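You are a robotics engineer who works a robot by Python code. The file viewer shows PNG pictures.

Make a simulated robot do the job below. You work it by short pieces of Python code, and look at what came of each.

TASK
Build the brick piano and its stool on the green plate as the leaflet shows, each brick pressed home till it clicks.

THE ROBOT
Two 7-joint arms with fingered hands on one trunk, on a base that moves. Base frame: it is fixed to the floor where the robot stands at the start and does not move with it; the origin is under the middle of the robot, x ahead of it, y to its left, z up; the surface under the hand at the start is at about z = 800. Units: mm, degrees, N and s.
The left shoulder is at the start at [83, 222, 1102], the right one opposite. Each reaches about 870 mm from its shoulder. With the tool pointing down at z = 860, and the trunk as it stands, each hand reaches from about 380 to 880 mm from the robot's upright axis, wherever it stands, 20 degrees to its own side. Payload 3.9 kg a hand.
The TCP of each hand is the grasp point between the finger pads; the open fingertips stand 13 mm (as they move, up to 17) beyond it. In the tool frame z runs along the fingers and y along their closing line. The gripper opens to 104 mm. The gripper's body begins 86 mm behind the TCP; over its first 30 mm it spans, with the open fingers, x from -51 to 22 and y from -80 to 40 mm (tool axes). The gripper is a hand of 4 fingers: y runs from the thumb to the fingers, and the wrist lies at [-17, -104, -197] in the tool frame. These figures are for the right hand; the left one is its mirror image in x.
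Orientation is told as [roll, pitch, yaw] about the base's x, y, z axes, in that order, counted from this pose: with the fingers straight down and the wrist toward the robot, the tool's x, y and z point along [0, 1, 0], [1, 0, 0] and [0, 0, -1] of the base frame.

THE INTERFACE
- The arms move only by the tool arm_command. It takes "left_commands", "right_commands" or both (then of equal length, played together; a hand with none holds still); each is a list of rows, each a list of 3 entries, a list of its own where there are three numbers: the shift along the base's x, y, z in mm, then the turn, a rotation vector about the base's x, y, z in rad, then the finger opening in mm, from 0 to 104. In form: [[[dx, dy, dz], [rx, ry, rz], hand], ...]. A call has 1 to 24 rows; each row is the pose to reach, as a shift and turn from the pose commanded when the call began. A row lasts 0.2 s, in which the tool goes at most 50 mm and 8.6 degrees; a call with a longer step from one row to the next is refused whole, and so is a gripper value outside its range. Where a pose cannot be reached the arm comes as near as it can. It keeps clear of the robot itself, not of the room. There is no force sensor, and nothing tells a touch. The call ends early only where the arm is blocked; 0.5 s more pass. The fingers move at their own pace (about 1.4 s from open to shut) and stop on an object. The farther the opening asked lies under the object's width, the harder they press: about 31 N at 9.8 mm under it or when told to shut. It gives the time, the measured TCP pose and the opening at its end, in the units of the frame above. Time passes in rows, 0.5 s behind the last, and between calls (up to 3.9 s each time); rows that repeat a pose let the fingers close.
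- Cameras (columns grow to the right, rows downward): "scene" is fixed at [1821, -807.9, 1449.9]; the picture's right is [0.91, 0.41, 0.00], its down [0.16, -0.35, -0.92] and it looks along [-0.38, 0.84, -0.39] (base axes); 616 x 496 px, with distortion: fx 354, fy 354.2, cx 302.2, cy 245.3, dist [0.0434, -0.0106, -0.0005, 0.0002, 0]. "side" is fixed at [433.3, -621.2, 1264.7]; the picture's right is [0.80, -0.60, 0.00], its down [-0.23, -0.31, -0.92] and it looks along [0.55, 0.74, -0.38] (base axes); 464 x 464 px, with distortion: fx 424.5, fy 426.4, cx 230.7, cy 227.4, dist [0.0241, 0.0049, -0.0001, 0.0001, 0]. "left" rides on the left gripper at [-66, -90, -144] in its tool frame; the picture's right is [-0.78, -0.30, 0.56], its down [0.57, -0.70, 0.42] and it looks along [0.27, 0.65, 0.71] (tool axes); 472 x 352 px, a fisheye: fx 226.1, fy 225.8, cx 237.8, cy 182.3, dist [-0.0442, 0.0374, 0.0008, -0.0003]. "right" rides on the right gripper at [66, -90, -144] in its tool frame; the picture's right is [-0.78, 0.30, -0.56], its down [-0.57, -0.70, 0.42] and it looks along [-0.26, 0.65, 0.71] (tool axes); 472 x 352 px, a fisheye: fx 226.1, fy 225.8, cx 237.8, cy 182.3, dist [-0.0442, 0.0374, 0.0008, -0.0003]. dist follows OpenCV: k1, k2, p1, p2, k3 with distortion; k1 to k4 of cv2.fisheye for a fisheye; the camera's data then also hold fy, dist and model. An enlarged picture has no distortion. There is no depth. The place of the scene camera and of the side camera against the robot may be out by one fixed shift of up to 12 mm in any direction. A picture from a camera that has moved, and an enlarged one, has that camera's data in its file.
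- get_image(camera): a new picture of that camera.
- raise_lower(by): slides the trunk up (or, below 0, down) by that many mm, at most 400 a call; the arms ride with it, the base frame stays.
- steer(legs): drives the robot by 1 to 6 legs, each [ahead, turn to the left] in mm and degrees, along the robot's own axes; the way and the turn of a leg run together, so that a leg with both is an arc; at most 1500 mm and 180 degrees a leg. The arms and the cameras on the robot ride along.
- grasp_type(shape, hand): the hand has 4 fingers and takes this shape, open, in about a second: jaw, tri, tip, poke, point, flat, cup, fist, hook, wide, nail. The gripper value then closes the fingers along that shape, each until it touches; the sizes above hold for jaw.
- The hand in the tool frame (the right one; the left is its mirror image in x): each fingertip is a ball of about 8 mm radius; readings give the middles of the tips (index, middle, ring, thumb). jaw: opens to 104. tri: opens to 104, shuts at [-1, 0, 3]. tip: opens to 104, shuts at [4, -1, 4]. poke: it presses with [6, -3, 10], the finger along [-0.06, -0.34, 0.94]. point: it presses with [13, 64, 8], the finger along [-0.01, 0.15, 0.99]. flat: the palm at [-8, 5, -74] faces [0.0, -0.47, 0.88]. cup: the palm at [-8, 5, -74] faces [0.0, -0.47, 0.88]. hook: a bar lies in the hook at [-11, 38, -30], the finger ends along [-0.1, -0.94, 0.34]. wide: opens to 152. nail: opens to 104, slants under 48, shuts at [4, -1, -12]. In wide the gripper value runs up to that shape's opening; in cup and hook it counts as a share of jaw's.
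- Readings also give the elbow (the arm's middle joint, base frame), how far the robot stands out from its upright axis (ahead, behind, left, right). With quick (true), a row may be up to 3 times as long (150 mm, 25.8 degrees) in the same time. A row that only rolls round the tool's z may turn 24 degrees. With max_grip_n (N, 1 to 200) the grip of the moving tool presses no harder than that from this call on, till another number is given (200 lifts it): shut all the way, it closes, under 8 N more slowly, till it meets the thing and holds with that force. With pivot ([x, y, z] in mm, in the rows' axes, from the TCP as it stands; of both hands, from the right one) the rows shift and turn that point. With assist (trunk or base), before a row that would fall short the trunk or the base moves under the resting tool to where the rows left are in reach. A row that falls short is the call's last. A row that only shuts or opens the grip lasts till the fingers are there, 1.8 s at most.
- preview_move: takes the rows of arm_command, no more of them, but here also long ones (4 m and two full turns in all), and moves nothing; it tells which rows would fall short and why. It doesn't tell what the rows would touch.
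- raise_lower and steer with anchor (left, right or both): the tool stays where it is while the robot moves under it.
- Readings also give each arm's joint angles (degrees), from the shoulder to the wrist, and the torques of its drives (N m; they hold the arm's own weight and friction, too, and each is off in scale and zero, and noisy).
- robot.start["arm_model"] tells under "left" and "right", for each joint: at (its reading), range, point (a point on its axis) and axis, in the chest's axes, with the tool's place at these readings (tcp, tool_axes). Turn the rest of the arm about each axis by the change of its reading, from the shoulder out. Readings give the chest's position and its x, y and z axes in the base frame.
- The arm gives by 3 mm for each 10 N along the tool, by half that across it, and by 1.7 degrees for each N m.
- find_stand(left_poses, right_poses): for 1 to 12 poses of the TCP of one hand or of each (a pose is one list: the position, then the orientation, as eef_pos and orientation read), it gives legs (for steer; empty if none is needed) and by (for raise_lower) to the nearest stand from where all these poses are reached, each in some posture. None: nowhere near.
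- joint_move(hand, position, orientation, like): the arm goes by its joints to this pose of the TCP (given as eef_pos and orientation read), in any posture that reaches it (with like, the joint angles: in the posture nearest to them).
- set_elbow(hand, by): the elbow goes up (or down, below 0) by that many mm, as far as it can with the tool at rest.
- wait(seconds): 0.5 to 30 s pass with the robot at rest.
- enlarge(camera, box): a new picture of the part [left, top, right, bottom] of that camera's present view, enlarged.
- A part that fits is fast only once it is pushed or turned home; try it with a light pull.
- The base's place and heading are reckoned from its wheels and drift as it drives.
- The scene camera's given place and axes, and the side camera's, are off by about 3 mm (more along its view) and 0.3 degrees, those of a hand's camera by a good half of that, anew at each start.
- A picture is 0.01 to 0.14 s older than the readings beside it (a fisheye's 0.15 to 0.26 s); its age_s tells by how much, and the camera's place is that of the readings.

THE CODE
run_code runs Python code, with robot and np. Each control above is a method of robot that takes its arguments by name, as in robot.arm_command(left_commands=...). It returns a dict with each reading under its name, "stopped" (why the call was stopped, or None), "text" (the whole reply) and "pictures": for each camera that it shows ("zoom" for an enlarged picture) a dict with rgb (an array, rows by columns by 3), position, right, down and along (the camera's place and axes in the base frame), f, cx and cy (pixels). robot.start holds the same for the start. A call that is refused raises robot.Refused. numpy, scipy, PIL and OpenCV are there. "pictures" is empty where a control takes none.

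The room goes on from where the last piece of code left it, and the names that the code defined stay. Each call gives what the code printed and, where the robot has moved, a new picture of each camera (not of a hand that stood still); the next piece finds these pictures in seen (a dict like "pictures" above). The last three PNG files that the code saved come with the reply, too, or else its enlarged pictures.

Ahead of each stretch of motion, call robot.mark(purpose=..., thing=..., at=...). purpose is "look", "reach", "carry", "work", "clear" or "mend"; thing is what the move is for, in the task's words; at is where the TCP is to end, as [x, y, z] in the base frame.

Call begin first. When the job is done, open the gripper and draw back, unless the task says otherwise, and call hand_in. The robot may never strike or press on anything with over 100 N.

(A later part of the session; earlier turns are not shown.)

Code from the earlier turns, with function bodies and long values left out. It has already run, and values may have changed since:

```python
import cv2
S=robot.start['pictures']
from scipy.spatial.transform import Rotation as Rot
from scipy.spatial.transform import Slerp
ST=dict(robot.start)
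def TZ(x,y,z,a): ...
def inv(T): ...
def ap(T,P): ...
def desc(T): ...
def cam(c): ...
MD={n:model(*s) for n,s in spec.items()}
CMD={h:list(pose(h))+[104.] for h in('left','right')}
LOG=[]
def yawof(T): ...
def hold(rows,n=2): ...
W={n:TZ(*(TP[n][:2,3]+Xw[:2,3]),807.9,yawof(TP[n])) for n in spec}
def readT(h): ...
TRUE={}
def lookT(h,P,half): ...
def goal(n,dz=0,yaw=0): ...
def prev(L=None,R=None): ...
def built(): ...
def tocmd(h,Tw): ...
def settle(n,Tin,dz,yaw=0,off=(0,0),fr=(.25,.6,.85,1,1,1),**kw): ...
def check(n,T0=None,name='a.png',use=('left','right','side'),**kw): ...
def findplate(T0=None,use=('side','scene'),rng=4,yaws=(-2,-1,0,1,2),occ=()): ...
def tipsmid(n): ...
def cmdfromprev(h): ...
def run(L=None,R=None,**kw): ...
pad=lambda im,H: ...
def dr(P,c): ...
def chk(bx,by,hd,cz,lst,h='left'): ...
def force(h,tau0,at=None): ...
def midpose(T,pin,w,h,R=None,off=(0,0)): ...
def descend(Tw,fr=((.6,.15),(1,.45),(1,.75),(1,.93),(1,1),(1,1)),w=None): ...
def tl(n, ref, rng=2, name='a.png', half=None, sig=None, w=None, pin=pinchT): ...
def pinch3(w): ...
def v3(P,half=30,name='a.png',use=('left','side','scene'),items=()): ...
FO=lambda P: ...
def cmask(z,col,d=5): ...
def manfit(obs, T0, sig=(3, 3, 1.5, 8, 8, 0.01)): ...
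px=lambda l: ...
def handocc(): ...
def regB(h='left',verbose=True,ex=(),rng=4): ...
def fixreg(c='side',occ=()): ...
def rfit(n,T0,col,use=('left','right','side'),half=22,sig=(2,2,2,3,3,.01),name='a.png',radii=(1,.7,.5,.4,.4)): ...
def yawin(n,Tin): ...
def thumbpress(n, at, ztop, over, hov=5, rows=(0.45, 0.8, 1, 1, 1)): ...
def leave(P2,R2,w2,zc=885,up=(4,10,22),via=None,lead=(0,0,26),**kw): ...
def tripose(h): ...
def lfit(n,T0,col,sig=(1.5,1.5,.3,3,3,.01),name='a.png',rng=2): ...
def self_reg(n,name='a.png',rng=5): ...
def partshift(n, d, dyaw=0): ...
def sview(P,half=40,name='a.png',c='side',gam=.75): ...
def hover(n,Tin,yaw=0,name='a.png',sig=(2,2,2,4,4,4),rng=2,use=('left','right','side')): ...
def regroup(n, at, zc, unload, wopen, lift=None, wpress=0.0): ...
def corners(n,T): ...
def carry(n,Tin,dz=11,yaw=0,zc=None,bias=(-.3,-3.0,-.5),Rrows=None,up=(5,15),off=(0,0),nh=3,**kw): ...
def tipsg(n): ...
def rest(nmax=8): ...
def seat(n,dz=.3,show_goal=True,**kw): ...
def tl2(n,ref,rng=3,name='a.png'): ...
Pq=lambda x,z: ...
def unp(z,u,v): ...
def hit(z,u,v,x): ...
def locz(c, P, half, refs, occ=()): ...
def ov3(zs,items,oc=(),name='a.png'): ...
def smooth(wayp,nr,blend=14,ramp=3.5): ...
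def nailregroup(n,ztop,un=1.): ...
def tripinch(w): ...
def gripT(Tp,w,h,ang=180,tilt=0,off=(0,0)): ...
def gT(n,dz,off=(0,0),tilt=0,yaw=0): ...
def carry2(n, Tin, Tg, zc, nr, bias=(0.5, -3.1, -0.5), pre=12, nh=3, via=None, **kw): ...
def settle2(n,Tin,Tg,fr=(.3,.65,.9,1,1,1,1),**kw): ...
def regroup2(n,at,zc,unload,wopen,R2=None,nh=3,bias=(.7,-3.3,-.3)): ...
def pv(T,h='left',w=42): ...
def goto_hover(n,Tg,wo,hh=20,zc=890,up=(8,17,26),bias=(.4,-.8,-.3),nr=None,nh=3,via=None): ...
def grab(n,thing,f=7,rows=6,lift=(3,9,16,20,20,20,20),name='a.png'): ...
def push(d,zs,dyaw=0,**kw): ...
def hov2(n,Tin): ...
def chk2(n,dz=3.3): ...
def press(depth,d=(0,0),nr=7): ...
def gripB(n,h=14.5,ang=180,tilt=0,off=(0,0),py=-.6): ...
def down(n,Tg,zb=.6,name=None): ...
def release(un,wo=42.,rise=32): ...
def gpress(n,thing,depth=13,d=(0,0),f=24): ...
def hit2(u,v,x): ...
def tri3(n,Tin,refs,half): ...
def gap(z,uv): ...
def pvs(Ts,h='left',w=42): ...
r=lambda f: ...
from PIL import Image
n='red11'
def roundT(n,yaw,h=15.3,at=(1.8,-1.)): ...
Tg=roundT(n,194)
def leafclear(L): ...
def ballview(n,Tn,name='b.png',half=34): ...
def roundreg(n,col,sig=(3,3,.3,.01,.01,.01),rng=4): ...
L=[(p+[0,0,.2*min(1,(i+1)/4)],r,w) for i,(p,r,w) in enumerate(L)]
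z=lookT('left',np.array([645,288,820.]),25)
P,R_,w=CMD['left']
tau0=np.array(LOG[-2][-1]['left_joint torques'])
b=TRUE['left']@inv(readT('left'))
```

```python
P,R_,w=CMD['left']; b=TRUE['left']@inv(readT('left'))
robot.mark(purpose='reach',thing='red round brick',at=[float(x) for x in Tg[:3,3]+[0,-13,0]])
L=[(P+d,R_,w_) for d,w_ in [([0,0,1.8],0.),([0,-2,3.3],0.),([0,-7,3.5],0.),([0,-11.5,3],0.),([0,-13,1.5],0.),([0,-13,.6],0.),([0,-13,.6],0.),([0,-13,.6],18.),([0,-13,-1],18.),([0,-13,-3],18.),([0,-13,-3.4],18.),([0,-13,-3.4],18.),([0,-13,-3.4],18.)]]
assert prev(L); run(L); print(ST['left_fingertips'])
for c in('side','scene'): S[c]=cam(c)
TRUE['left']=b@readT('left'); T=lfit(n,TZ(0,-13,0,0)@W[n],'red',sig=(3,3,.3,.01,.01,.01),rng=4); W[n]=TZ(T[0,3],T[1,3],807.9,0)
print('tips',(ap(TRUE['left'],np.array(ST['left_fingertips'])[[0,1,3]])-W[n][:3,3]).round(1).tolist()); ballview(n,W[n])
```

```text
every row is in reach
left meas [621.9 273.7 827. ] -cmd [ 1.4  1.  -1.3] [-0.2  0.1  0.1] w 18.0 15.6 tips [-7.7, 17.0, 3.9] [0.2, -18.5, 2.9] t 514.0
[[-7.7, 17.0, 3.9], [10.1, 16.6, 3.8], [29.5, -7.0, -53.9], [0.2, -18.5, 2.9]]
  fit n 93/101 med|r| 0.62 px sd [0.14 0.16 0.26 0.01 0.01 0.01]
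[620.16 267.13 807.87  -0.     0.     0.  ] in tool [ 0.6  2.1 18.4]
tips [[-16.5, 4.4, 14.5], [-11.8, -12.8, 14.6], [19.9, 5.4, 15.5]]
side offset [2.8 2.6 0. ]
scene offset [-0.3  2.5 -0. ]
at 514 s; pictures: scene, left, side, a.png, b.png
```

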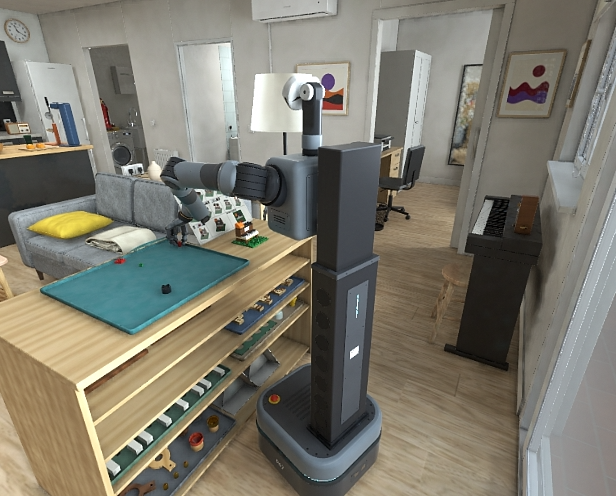

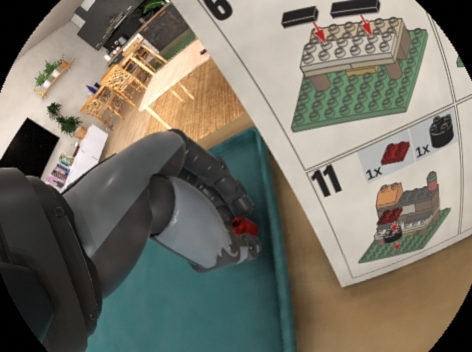

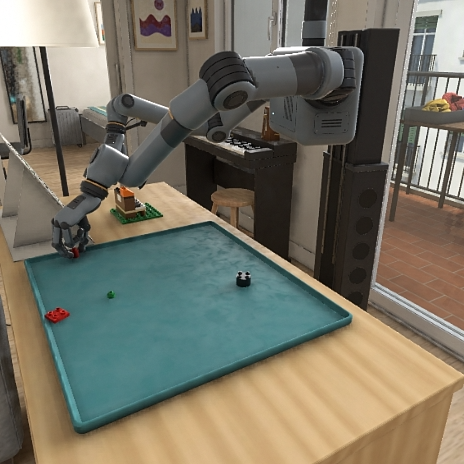

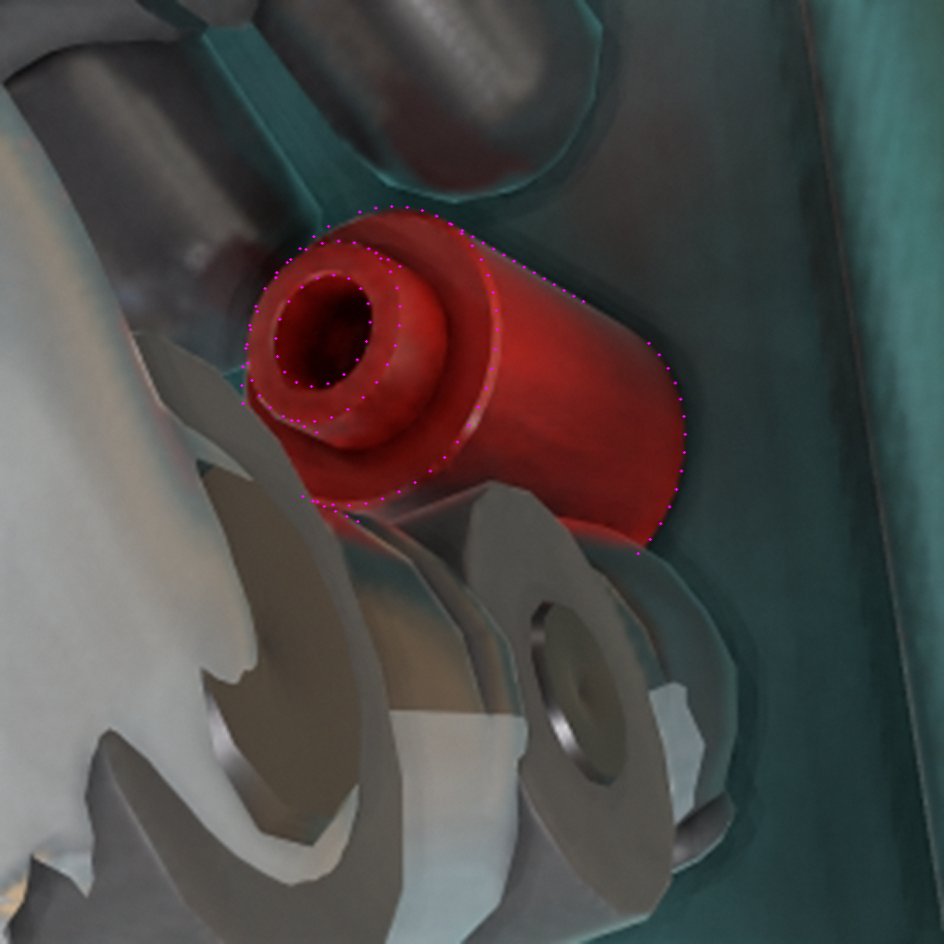

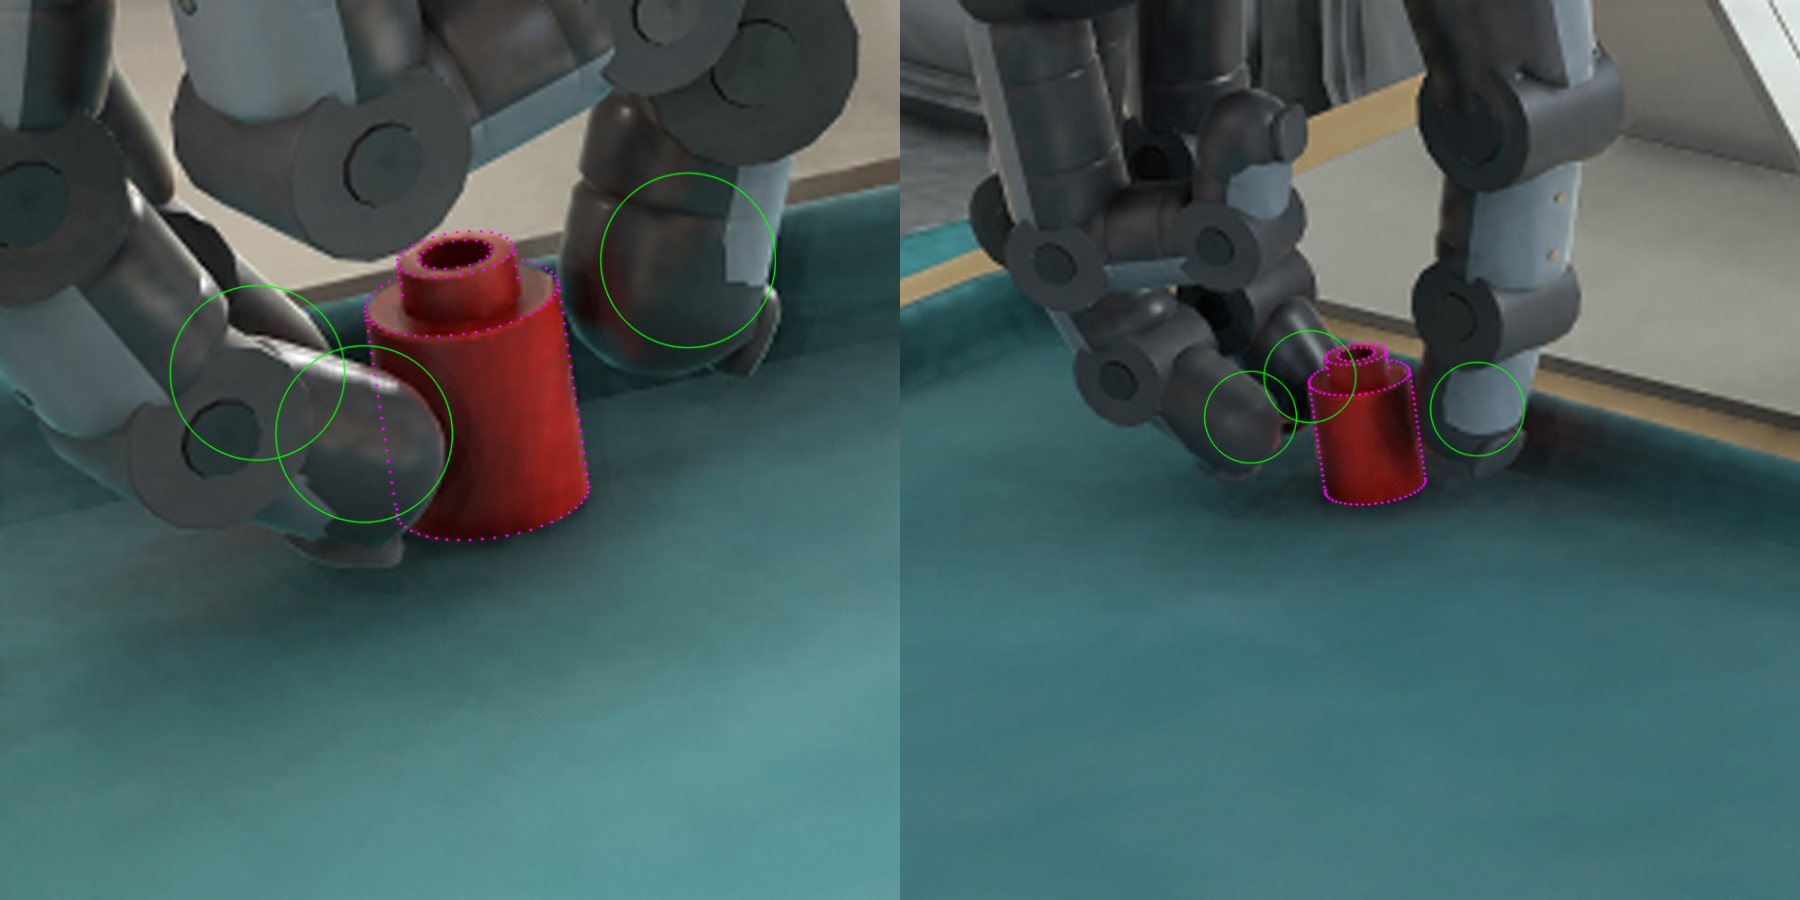

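```python
P,R_,w=CMD['left']; b=TZ(-1,-.5,-1,0)@TRUE['left']@inv(readT('left')); P=P+[-1.4,0,1.3]
run([(P,R_,w)]+[(P,R_,0.)]*5,max_grip_n=4)
robot.mark(purpose='carry',thing='red round brick',at=[float(x) for x in goal(n,3)[:3,3]+[0,0,18.5]])
run([(P+[0,0,z],R_,0.) for z in (3,9,16,20,20,20,20)]); print(ST['left_fingertips'])
for c in('side','scene'): S[c]=cam(c)
TRUE['left']=b@readT('left'); T0=tripose(15); print(desc(T0)); T=lfit(n,T0,'red',sig=(1,1,1.5,3,3,.01)); Tin=inv(TRUE['left'])@T
print('tips',ap(inv(Tin),np.array(ST['left_fingertips'])[[0,1,3]]).round(1).tolist())
zs=v3(T[:3,3]+[0,0,14],24,name='b.png',items=[(MD[n],T)])
```

```text
left meas [621.  274.5 827.1] -cmd [ 1.9  1.8 -2.5] [-0.2  0.   0.1] w 0.0 8.0 tips [-8.4, 13.5, 4.5] [0.3, -12.7, 1.9] t 515.7
left meas [621.9 273.8 848.5] -cmd [ 2.8  1.1 -1.1] [-0.2  0.1  0. ] w 0.0 8.0 tips [-8.4, 13.5, 4.5] [0.3, -12.7, 1.9] t 517.2
[[-8.4, 13.5, 4.5], [11.3, 11.9, 3.1], [29.9, -6.0, -61.3], [0.3, -12.7, 1.9]]
circumradius 14.7 centre [0.5 1.9 3. ]
[620.63 266.16 828.83  -2.52  -5.2    0.11]
  fit n 75/84 med|r| 0.64 px sd [0.42 0.4  0.75 0.42 0.46 0.02]
[619.38 265.91 829.13   0.04  -2.05  -0.05] in tool [ 1.4  2.1 17.7]
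tips [[-13.0, 6.8, 13.6], [-6.6, -12.0, 14.8], [14.6, 4.7, 15.2]]
at 517 s; pictures: scene, left, side, a.png, b.png
```

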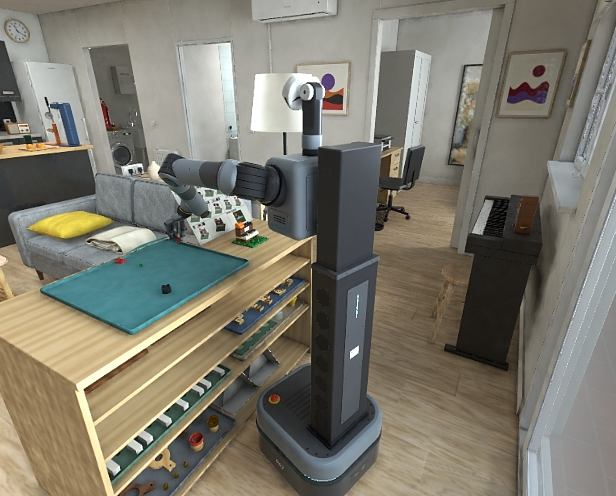

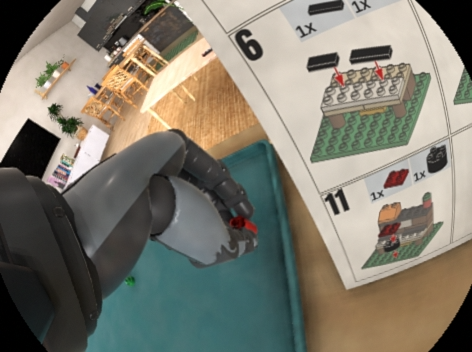

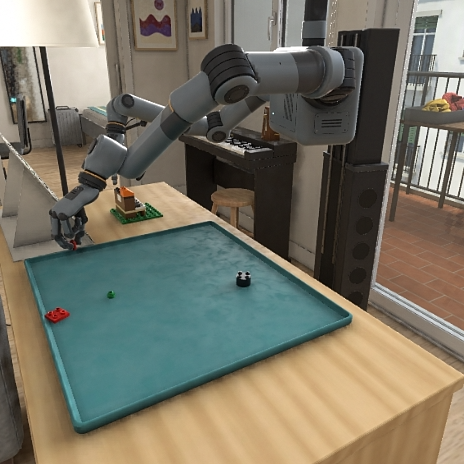

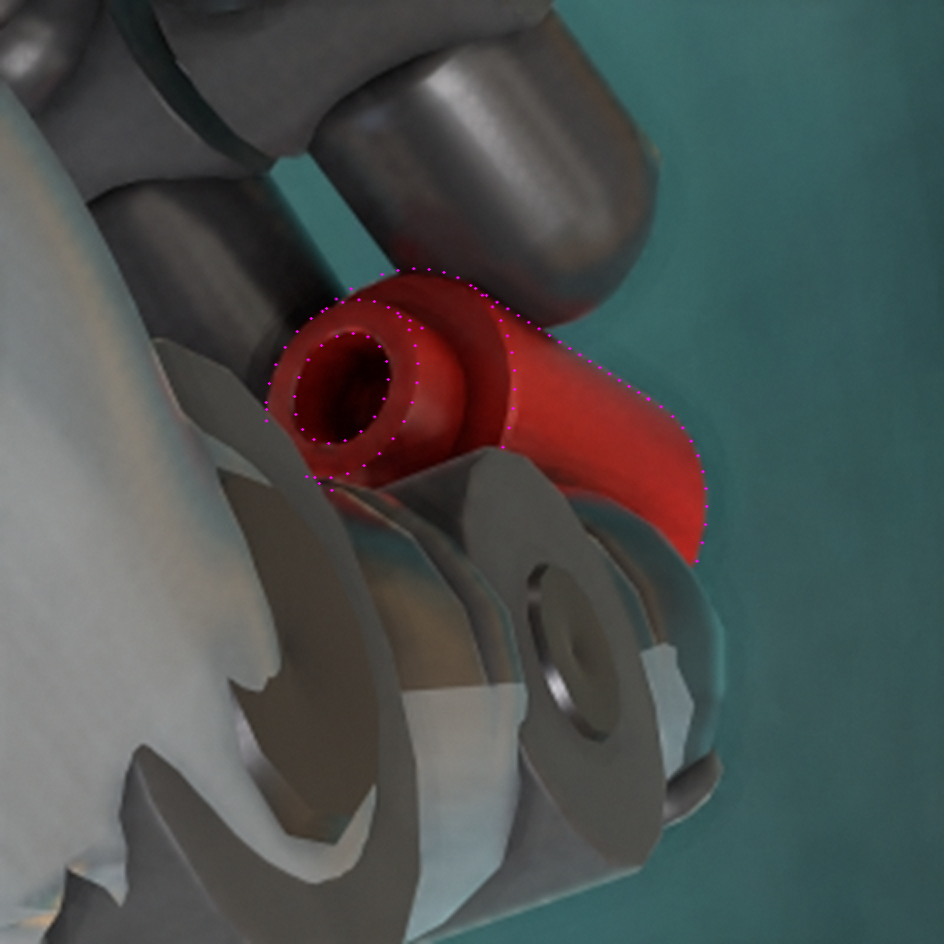

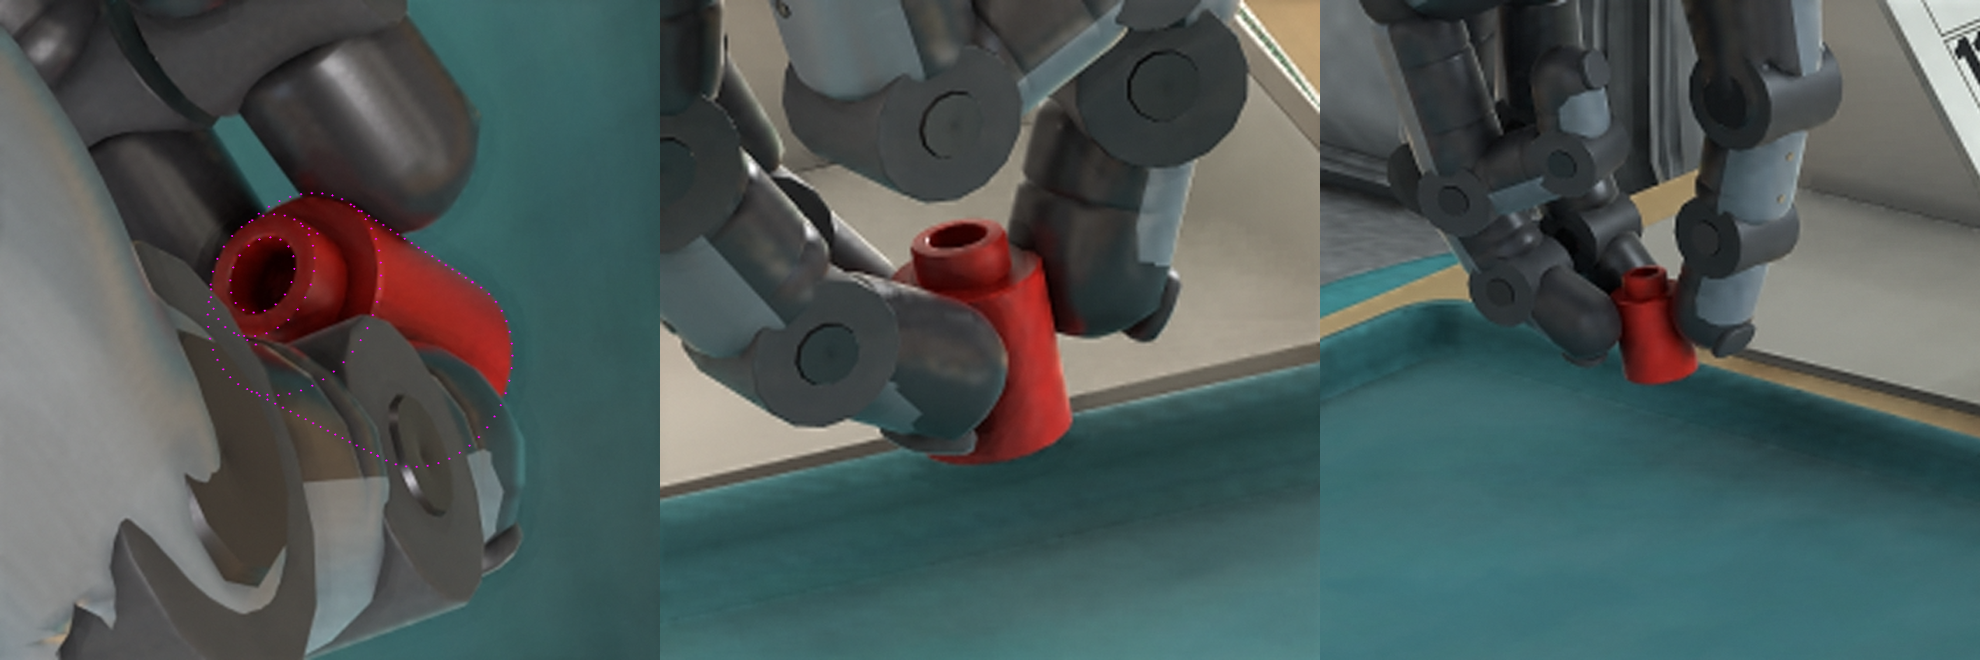

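```python
Tg=gT(n,9,yaw=1.5); Tw=Tg@inv(Tin); P,R_,w=CMD['left']; Rc=Tw[:3,:3]@TRUE['left'][:3,:3].T@R_; Pc=Tw[:3,3]-np.array([2,-2.6,-1.3])
sl=Slerp([0,1],Rot.from_matrix([R_,Rc])); r_=lambda f:sl(f).as_matrix()
L=smooth([(P,R_,w),(P+[20,0,15],r_(.05),w),(np.array([705,278,895.]),r_(.25),w),(np.array([778,345,928.]),r_(.5),w),(np.r_[Pc[:2]-[5,25],932],Rc,w),(Pc+[0,0,14],Rc,w),(Pc,Rc,w)],17,blend=16,ramp=2.8)
L=hold(L,3); print([np.round(l[0]).tolist() for l in L],leafclear(L))
assert prev(L); run(L)
def rhov(n,Tin,col,use=('left','right','side'),sig=(2,2,2,3,3,.01),rng=3):
    for c in('side','scene'): S[c]=cam(c)
    findplate(rng=2,yaws=(-1,0,1),occ=[(MD[n],readT('left')@Tin),(handocc(),readT('left'))])
    Tt=regB('left',ex=[(MD[n],readT('left')@Tin)]); cam('right'); regB('right',False,ex=[(MD[n],Tt@Tin)])
    T=rfit(n,Tt@Tin,col,use=use,sig=sig,radii=(2,1.5,1,.7,.5,.4)); Tn=inv(Tt)@T
    print('tips',ap(inv(Tn),np.array(ST['left_fingertips'])[[0,1,3]]).round(1).tolist()); return Tn
Tin=rhov(n,Tin,'red')
```

```text
[[625.0, 273.0, 854.0], [639.0, 273.0, 864.0], [664.0, 275.0, 876.0], [690.0, 277.0, 888.0], [713.0, 286.0, 899.0], [733.0, 304.0, 908.0], [753.0, 322.0, 917.0], [773.0, 341.0, 925.0], [783.0, 367.0, 929.0], [790.0, 395.0, 929.0], [796.0, 423.0, 930.0], [803.0, 451.0, 931.0], [809.0, 478.0, 931.0], [816.0, 506.0, 931.0], [820.0, 528.0, 921.0], [821.0, 535.0, 910.0], [821.0, 535.0, 905.0], [821.0, 535.0, 905.0], [821.0, 535.0, 905.0], [821.0, 535.0, 905.0]] [49, 45, 49, 49, 40, 32, 45, 66, 77, 83, 89, 95, 101, 107, 106, 102, 99, 99, 99, 99]
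every row is in reach
left meas [824.3 536.2 904.4] -cmd [ 2.8  1.2 -1. ] [ 0.1  0.4 -0.3] w 0.0 7.0 tips [-7.7, 12.5, 3.6] [0.5, -13.3, 3.0] t 521.5
  fit n 8165/8532 med|r| 0.55 px sd [0.02 0.04 0.01 0.01 0.01 0.03]
plate [860.29 489.54 800.73   0.03  -0.03  -1.56] moved [ 0.11  0.01  0.01 -0.    0.   -0.01]
  fit n 13302/15500 med|r| 0.31 px sd [0.01 0.03 0.05 0.02 0.02 0.01]
  true-camimplied [ 1.37 -3.07  0.47  0.    0.23  0.1 ] true-cmd [ 3.05 -2.57 -1.86  0.06  0.47 -0.19] true-read [ 0.24 -3.74 -0.85 -0.06  0.08  0.12]
  fit n 224/241 med|r| 0.71 px sd [0.11 0.1  0.05 0.28 0.31 0.01]
[78, 55, 91]
red11 in goal frame [0.87 0.06 8.14] axis tilt x,y [1.  0.3] change [ 0.05 -0.08 -0.3  -0.56  0.69  0.  ]
tips [[-12.1, 6.3, 14.7], [-6.9, -12.0, 14.9], [15.0, 4.6, 14.6]]
at 522 s; pictures: scene, left, side, a.png
```

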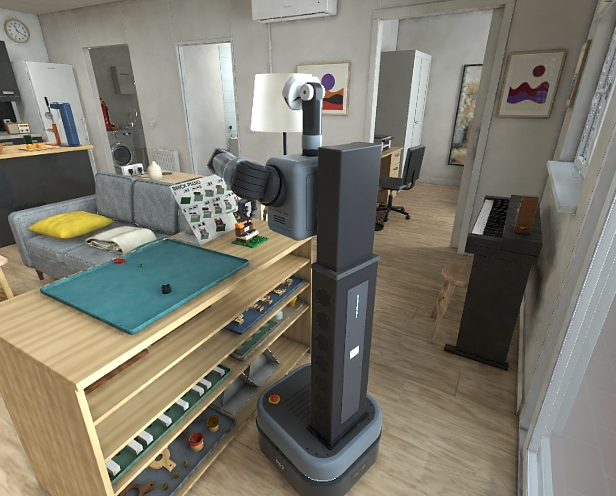

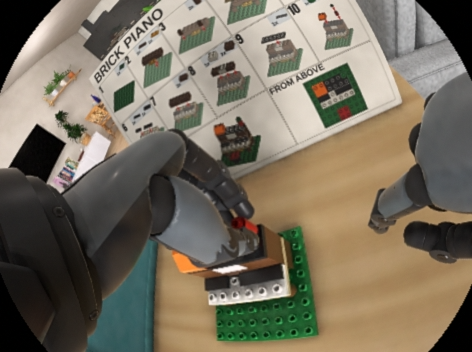

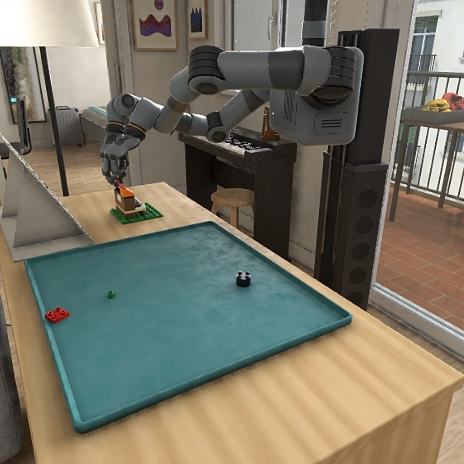

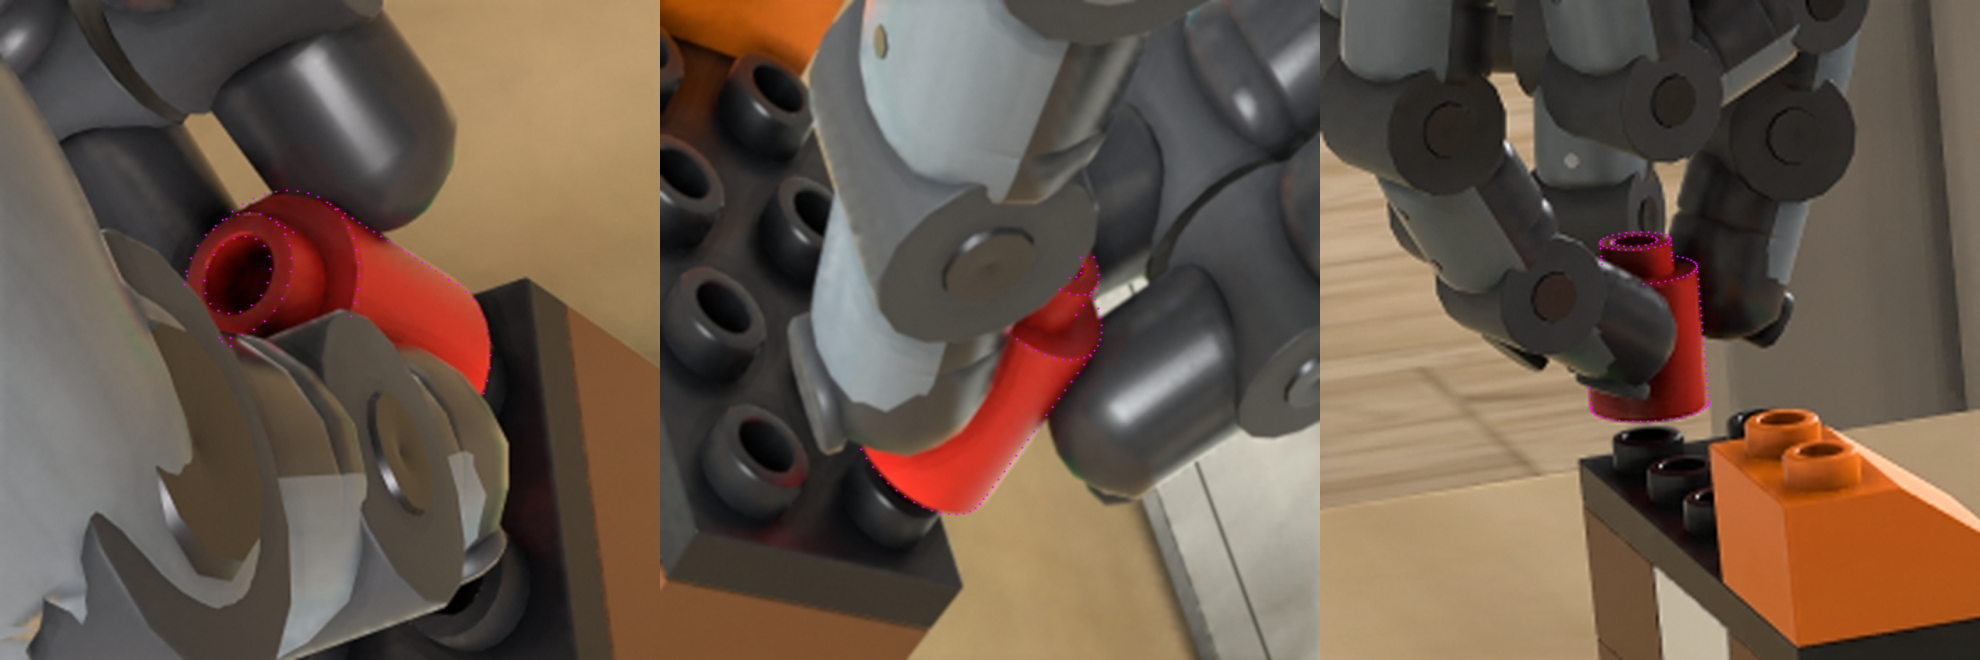

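```python
a=robot.enlarge(camera='left',box=[295,52,380,137])['pictures']['zoom']['rgb']
b=robot.enlarge(camera='left',box=[285,0,365,65])['pictures']['zoom']['rgb']
Image.fromarray(cv2.resize(a,None,fx=2,fy=2,interpolation=cv2.INTER_CUBIC)).save('a.png');Image.fromarray(cv2.resize(b,None,fx=2,fy=2,interpolation=cv2.INTER_CUBIC)).save('b.png')
```

```text
at 522 s; pictures: a.png, b.png
```

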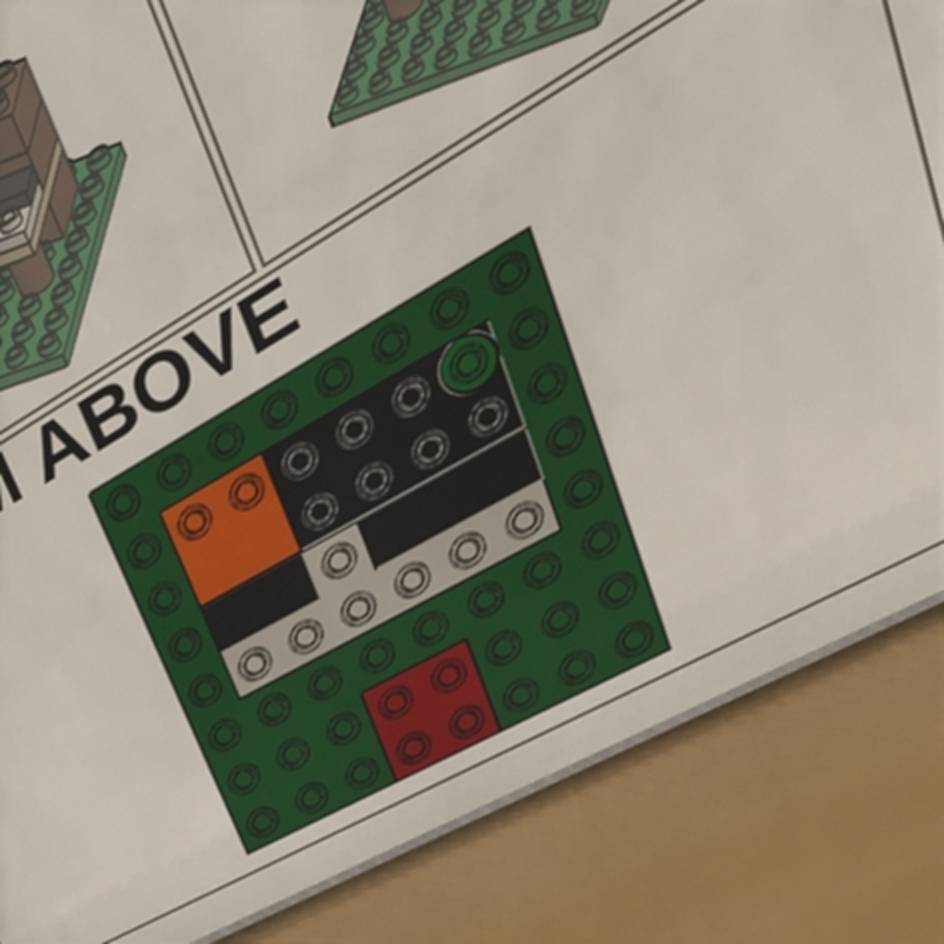

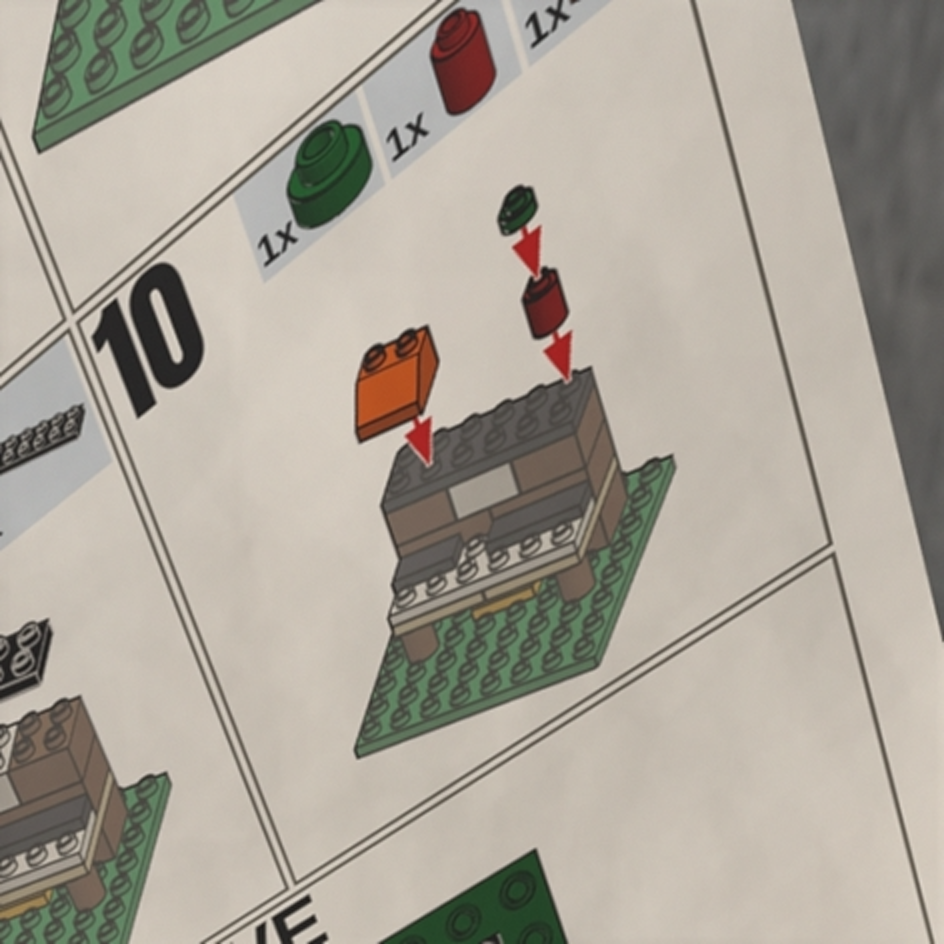

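```python
def rg(n,Tin,dz,off=(0,0)):
    y=yawof(inv(goal(n))@TRUE['left']@Tin); return gT(n,dz,off=off,yaw=y)
print(yawof(inv(goal(n))@TRUE['left']@Tin))
settle2(n,Tin,rg(n,Tin,5)); Tin=rhov(n,Tin,'red')
```

```text
1.3047380203982673
step [-1.18 -0.11 -3.09]
left meas [820.6 537.1 899.9] -cmd [ 0.3  2.2 -2.4] [-0.2  0.5  0.1] w 0.0 6.9 tips [-7.7, 12.5, 3.6] [0.5, -13.3, 3.0] t 523.0
  fit n 8113/8464 med|r| 0.54 px sd [0.02 0.04 0.01 0.01 0.01 0.03]
plate [860.28 489.53 800.74   0.03  -0.03  -1.56] moved [-0.01 -0.01  0.01 -0.    0.    0.  ]
  fit n 13793/15937 med|r| 0.32 px sd [0.01 0.03 0.05 0.02 0.02 0.01]
  true-camimplied [-1.21 -3.42 -0.71  0.22  0.14  0.07] true-cmd [ 1.68 -1.91 -1.68 -0.07  0.56  0.19] true-read [ 1.39 -4.1   0.73  0.12  0.11  0.09]
  fit n 215/236 med|r| 0.57 px sd [0.11 0.1  0.05 0.27 0.31 0.01]
[79, 48, 88]
red11 in goal frame [-1.2   0.76  5.43] axis tilt x,y [0.  0.3] change [ 0.2   0.18  0.25 -0.12 -0.07  0.  ]
tips [[-12.2, 6.1, 14.5], [-7.0, -12.2, 14.6], [14.8, 4.4, 14.4]]
at 523 s; pictures: scene, side, a.png
```

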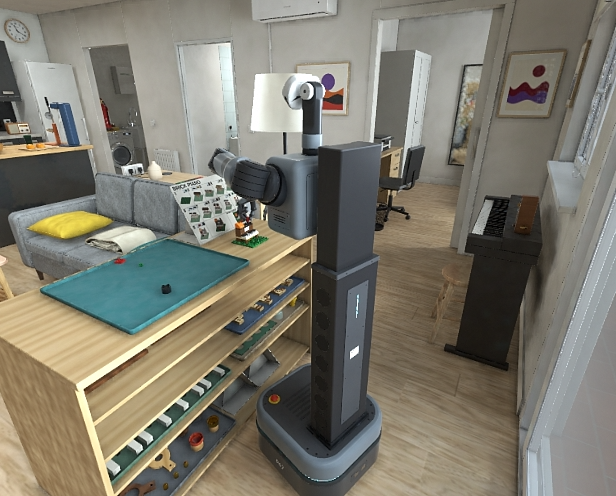

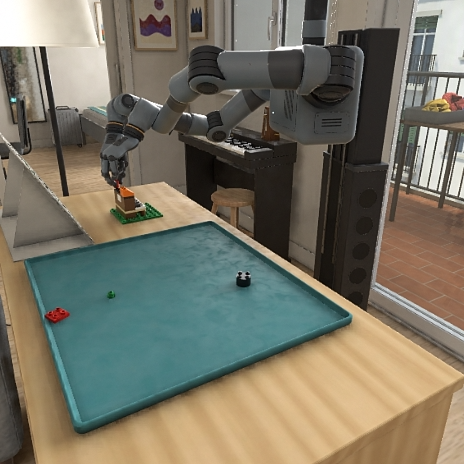

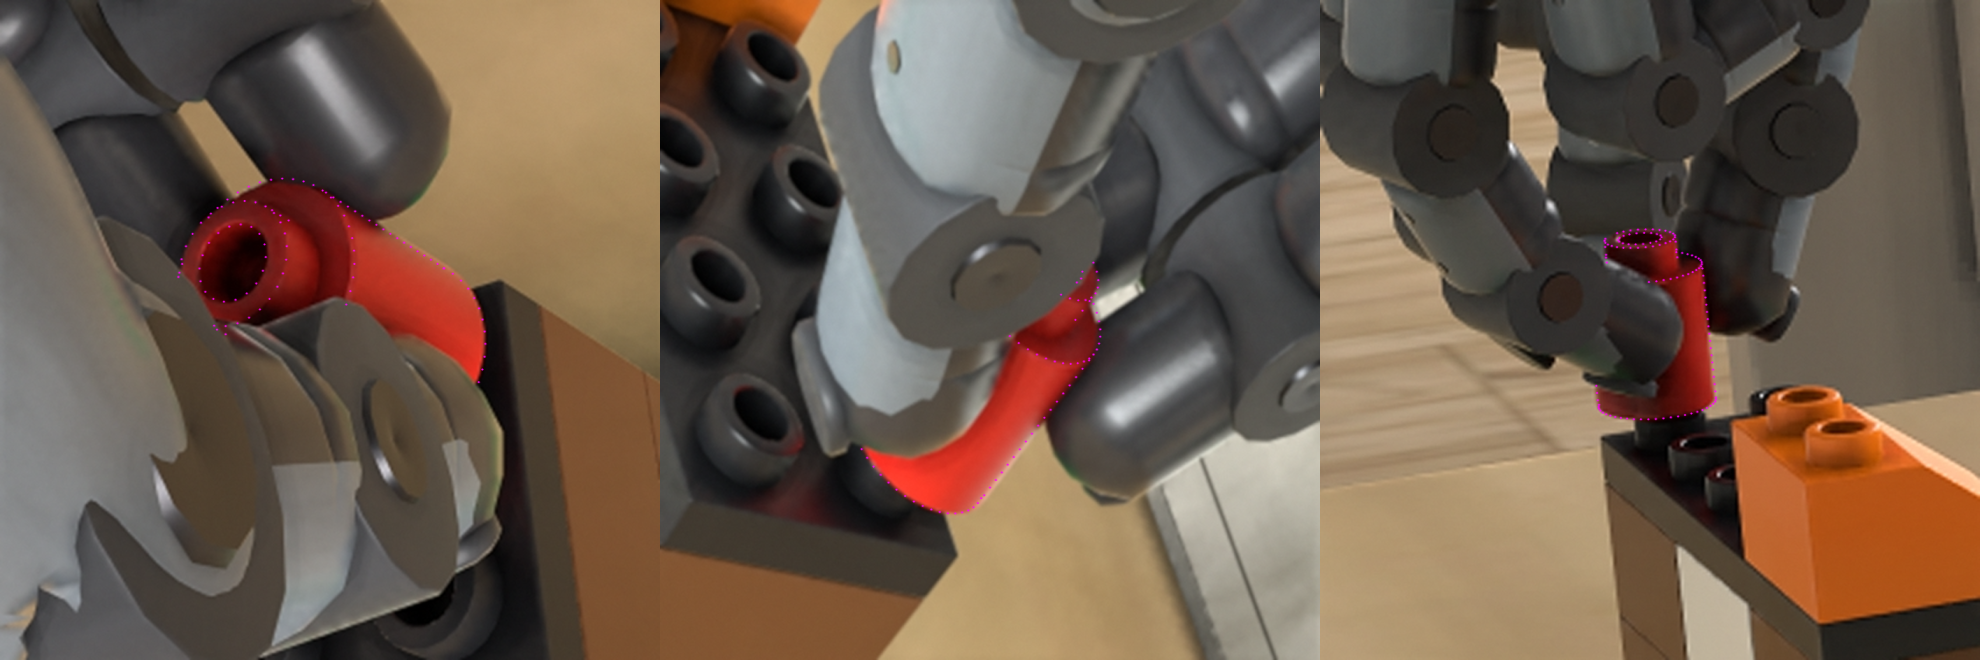

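```python
robot.mark(purpose='work',thing='red round brick',at=[float(x) for x in (gT(n,0)@inv(Tin))[:3,3]])
push((0.8,-0.5),(.2,1,2.2,3.2),max_grip_n=5); Tin=rhov(n,Tin,'red')
```

```text
left meas [823.2 536.6 898.2] -cmd [ 2.1  2.2 -0.9] [-0.   0.6  0.1] w 0.0 7.1 tips [-7.7, 12.5, 3.6] [-1.4, -12.3, 2.9] t 524.5
[-1.1  1.5  2. ] [[-7.7, 12.5, 3.6], [11.3, 11.9, 3.1], [29.9, -4.6, -62.0], [-1.4, -12.3, 2.9]]
  fit n 8117/8444 med|r| 0.54 px sd [0.02 0.04 0.01 0.01 0.01 0.03]
plate [860.28 489.51 800.75   0.03  -0.03  -1.55] moved [-0.   -0.02  0.01 -0.    0.    0.  ]
  fit n 13317/15600 med|r| 0.32 px sd [0.01 0.03 0.05 0.02 0.02 0.01]
  true-camimplied [ 0.57 -3.67 -0.31  0.04  0.29 -0.04] true-cmd [ 2.04 -1.6  -0.24 -0.01  0.7   0.19] true-read [-0.06 -3.79  0.67  0.02  0.11  0.09]
  fit n 220/241 med|r| 0.71 px sd [0.12 0.1  0.06 0.27 0.33 0.01]
[78, 51, 91]
red11 in goal frame [-0.17  0.49  4.16] axis tilt x,y [-1.1  0.9] change [-0.1  -0.14  0.5  -0.69 -1.2   0.  ]
tips [[-11.9, 6.0, 14.3], [-6.6, -12.3, 14.1], [13.7, 5.9, 13.8]]
at 525 s; pictures: scene, side, a.png
```

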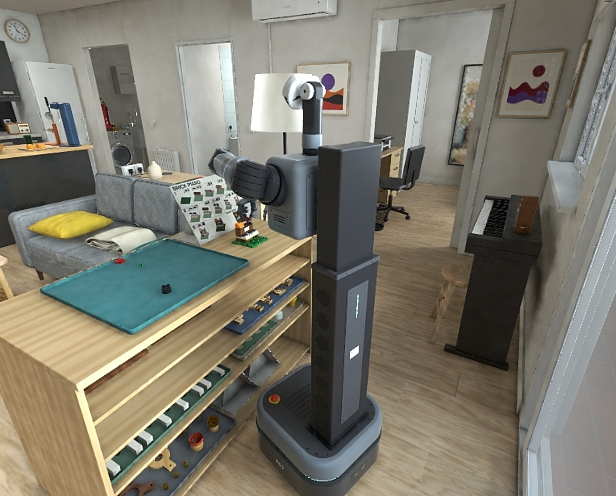

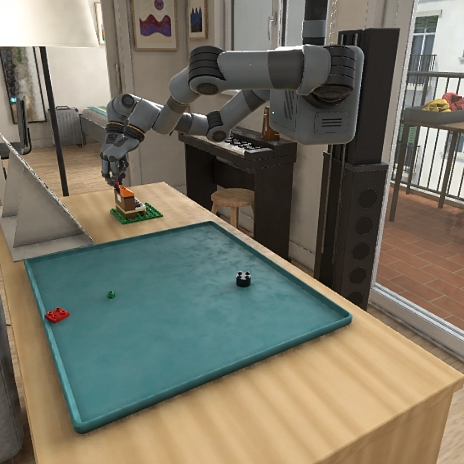

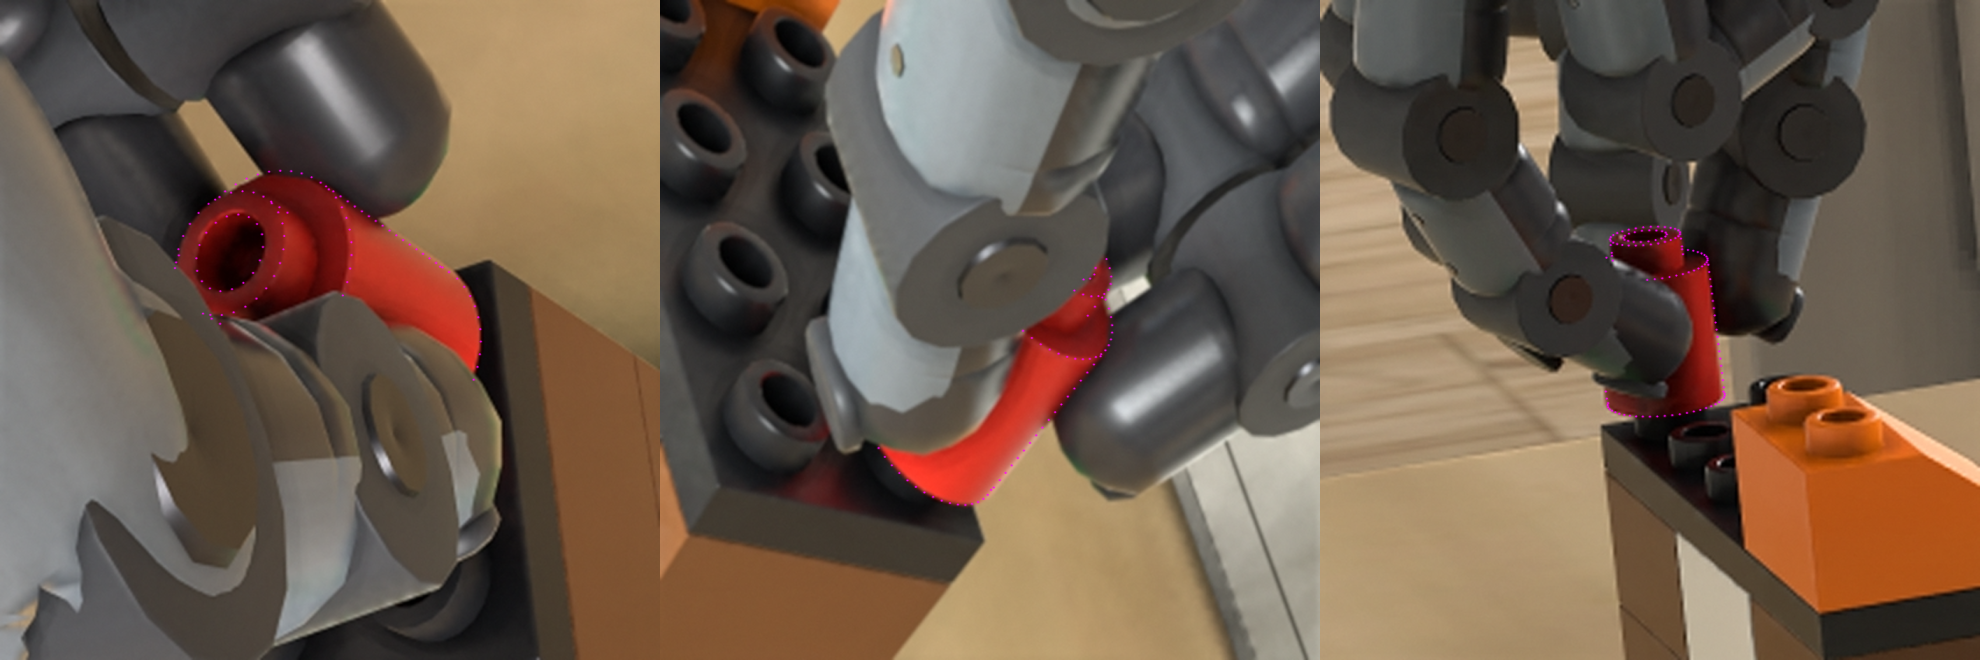

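```python
P,R_,w=CMD['left']; d=np.array([.25,-.7,0]); tau0=np.array(ST['left_joint torques'])
run([(P+d*a+[0,0,z],R_,w) for a,z in [(.3,1.0),(1,1.3),(1,.8),(1,-.3),(1,-1.3),(1,-1.3),(1,-1.3),(1,-1.3)]]); print(force('left',tau0),ST['left_fingertips']); Tin=rhov(n,Tin,'red')
```

```text
left meas [822.9 535.4 897.4] -cmd [ 1.5  1.7 -0.4] [-0.   0.5  0.1] w 0.0 6.8 tips [-7.7, 12.5, 3.6] [1.2, -11.8, 2.7] t 526.3
[ 1.3 -2.8  1.2] [[-7.7, 12.5, 3.6], [11.3, 11.9, 3.1], [30.3, -5.6, -62.0], [1.2, -11.8, 2.7]]
  fit n 8076/8435 med|r| 0.54 px sd [0.02 0.04 0.01 0.01 0.01 0.03]
plate [860.4  489.26 800.75   0.03  -0.03  -1.52] moved [ 0.11 -0.26  0.01 -0.    0.    0.03]
  fit n 13493/15694 med|r| 0.31 px sd [0.01 0.03 0.05 0.02 0.02 0.01]
  true-camimplied [-0.39 -2.88 -1.49  0.13  0.19  0.09] true-cmd [ 2.69 -1.93  0.17 -0.05  0.62  0.18] true-read [ 1.14 -3.62  0.59 -0.04  0.12  0.08]
  fit n 213/236 med|r| 0.70 px sd [0.11 0.1  0.06 0.28 0.3  0.01]
[74, 53, 86]
red11 in goal frame [ 0.33 -0.04  3.07] axis tilt x,y [ 0.3 -1.1] change [-0.34  0.23 -0.2   2.07  1.38  0.  ]
tips [[-11.8, 6.3, 14.0], [-6.6, -12.0, 14.6], [13.9, 3.6, 14.4]]
at 526 s; pictures: scene, side, a.png
```

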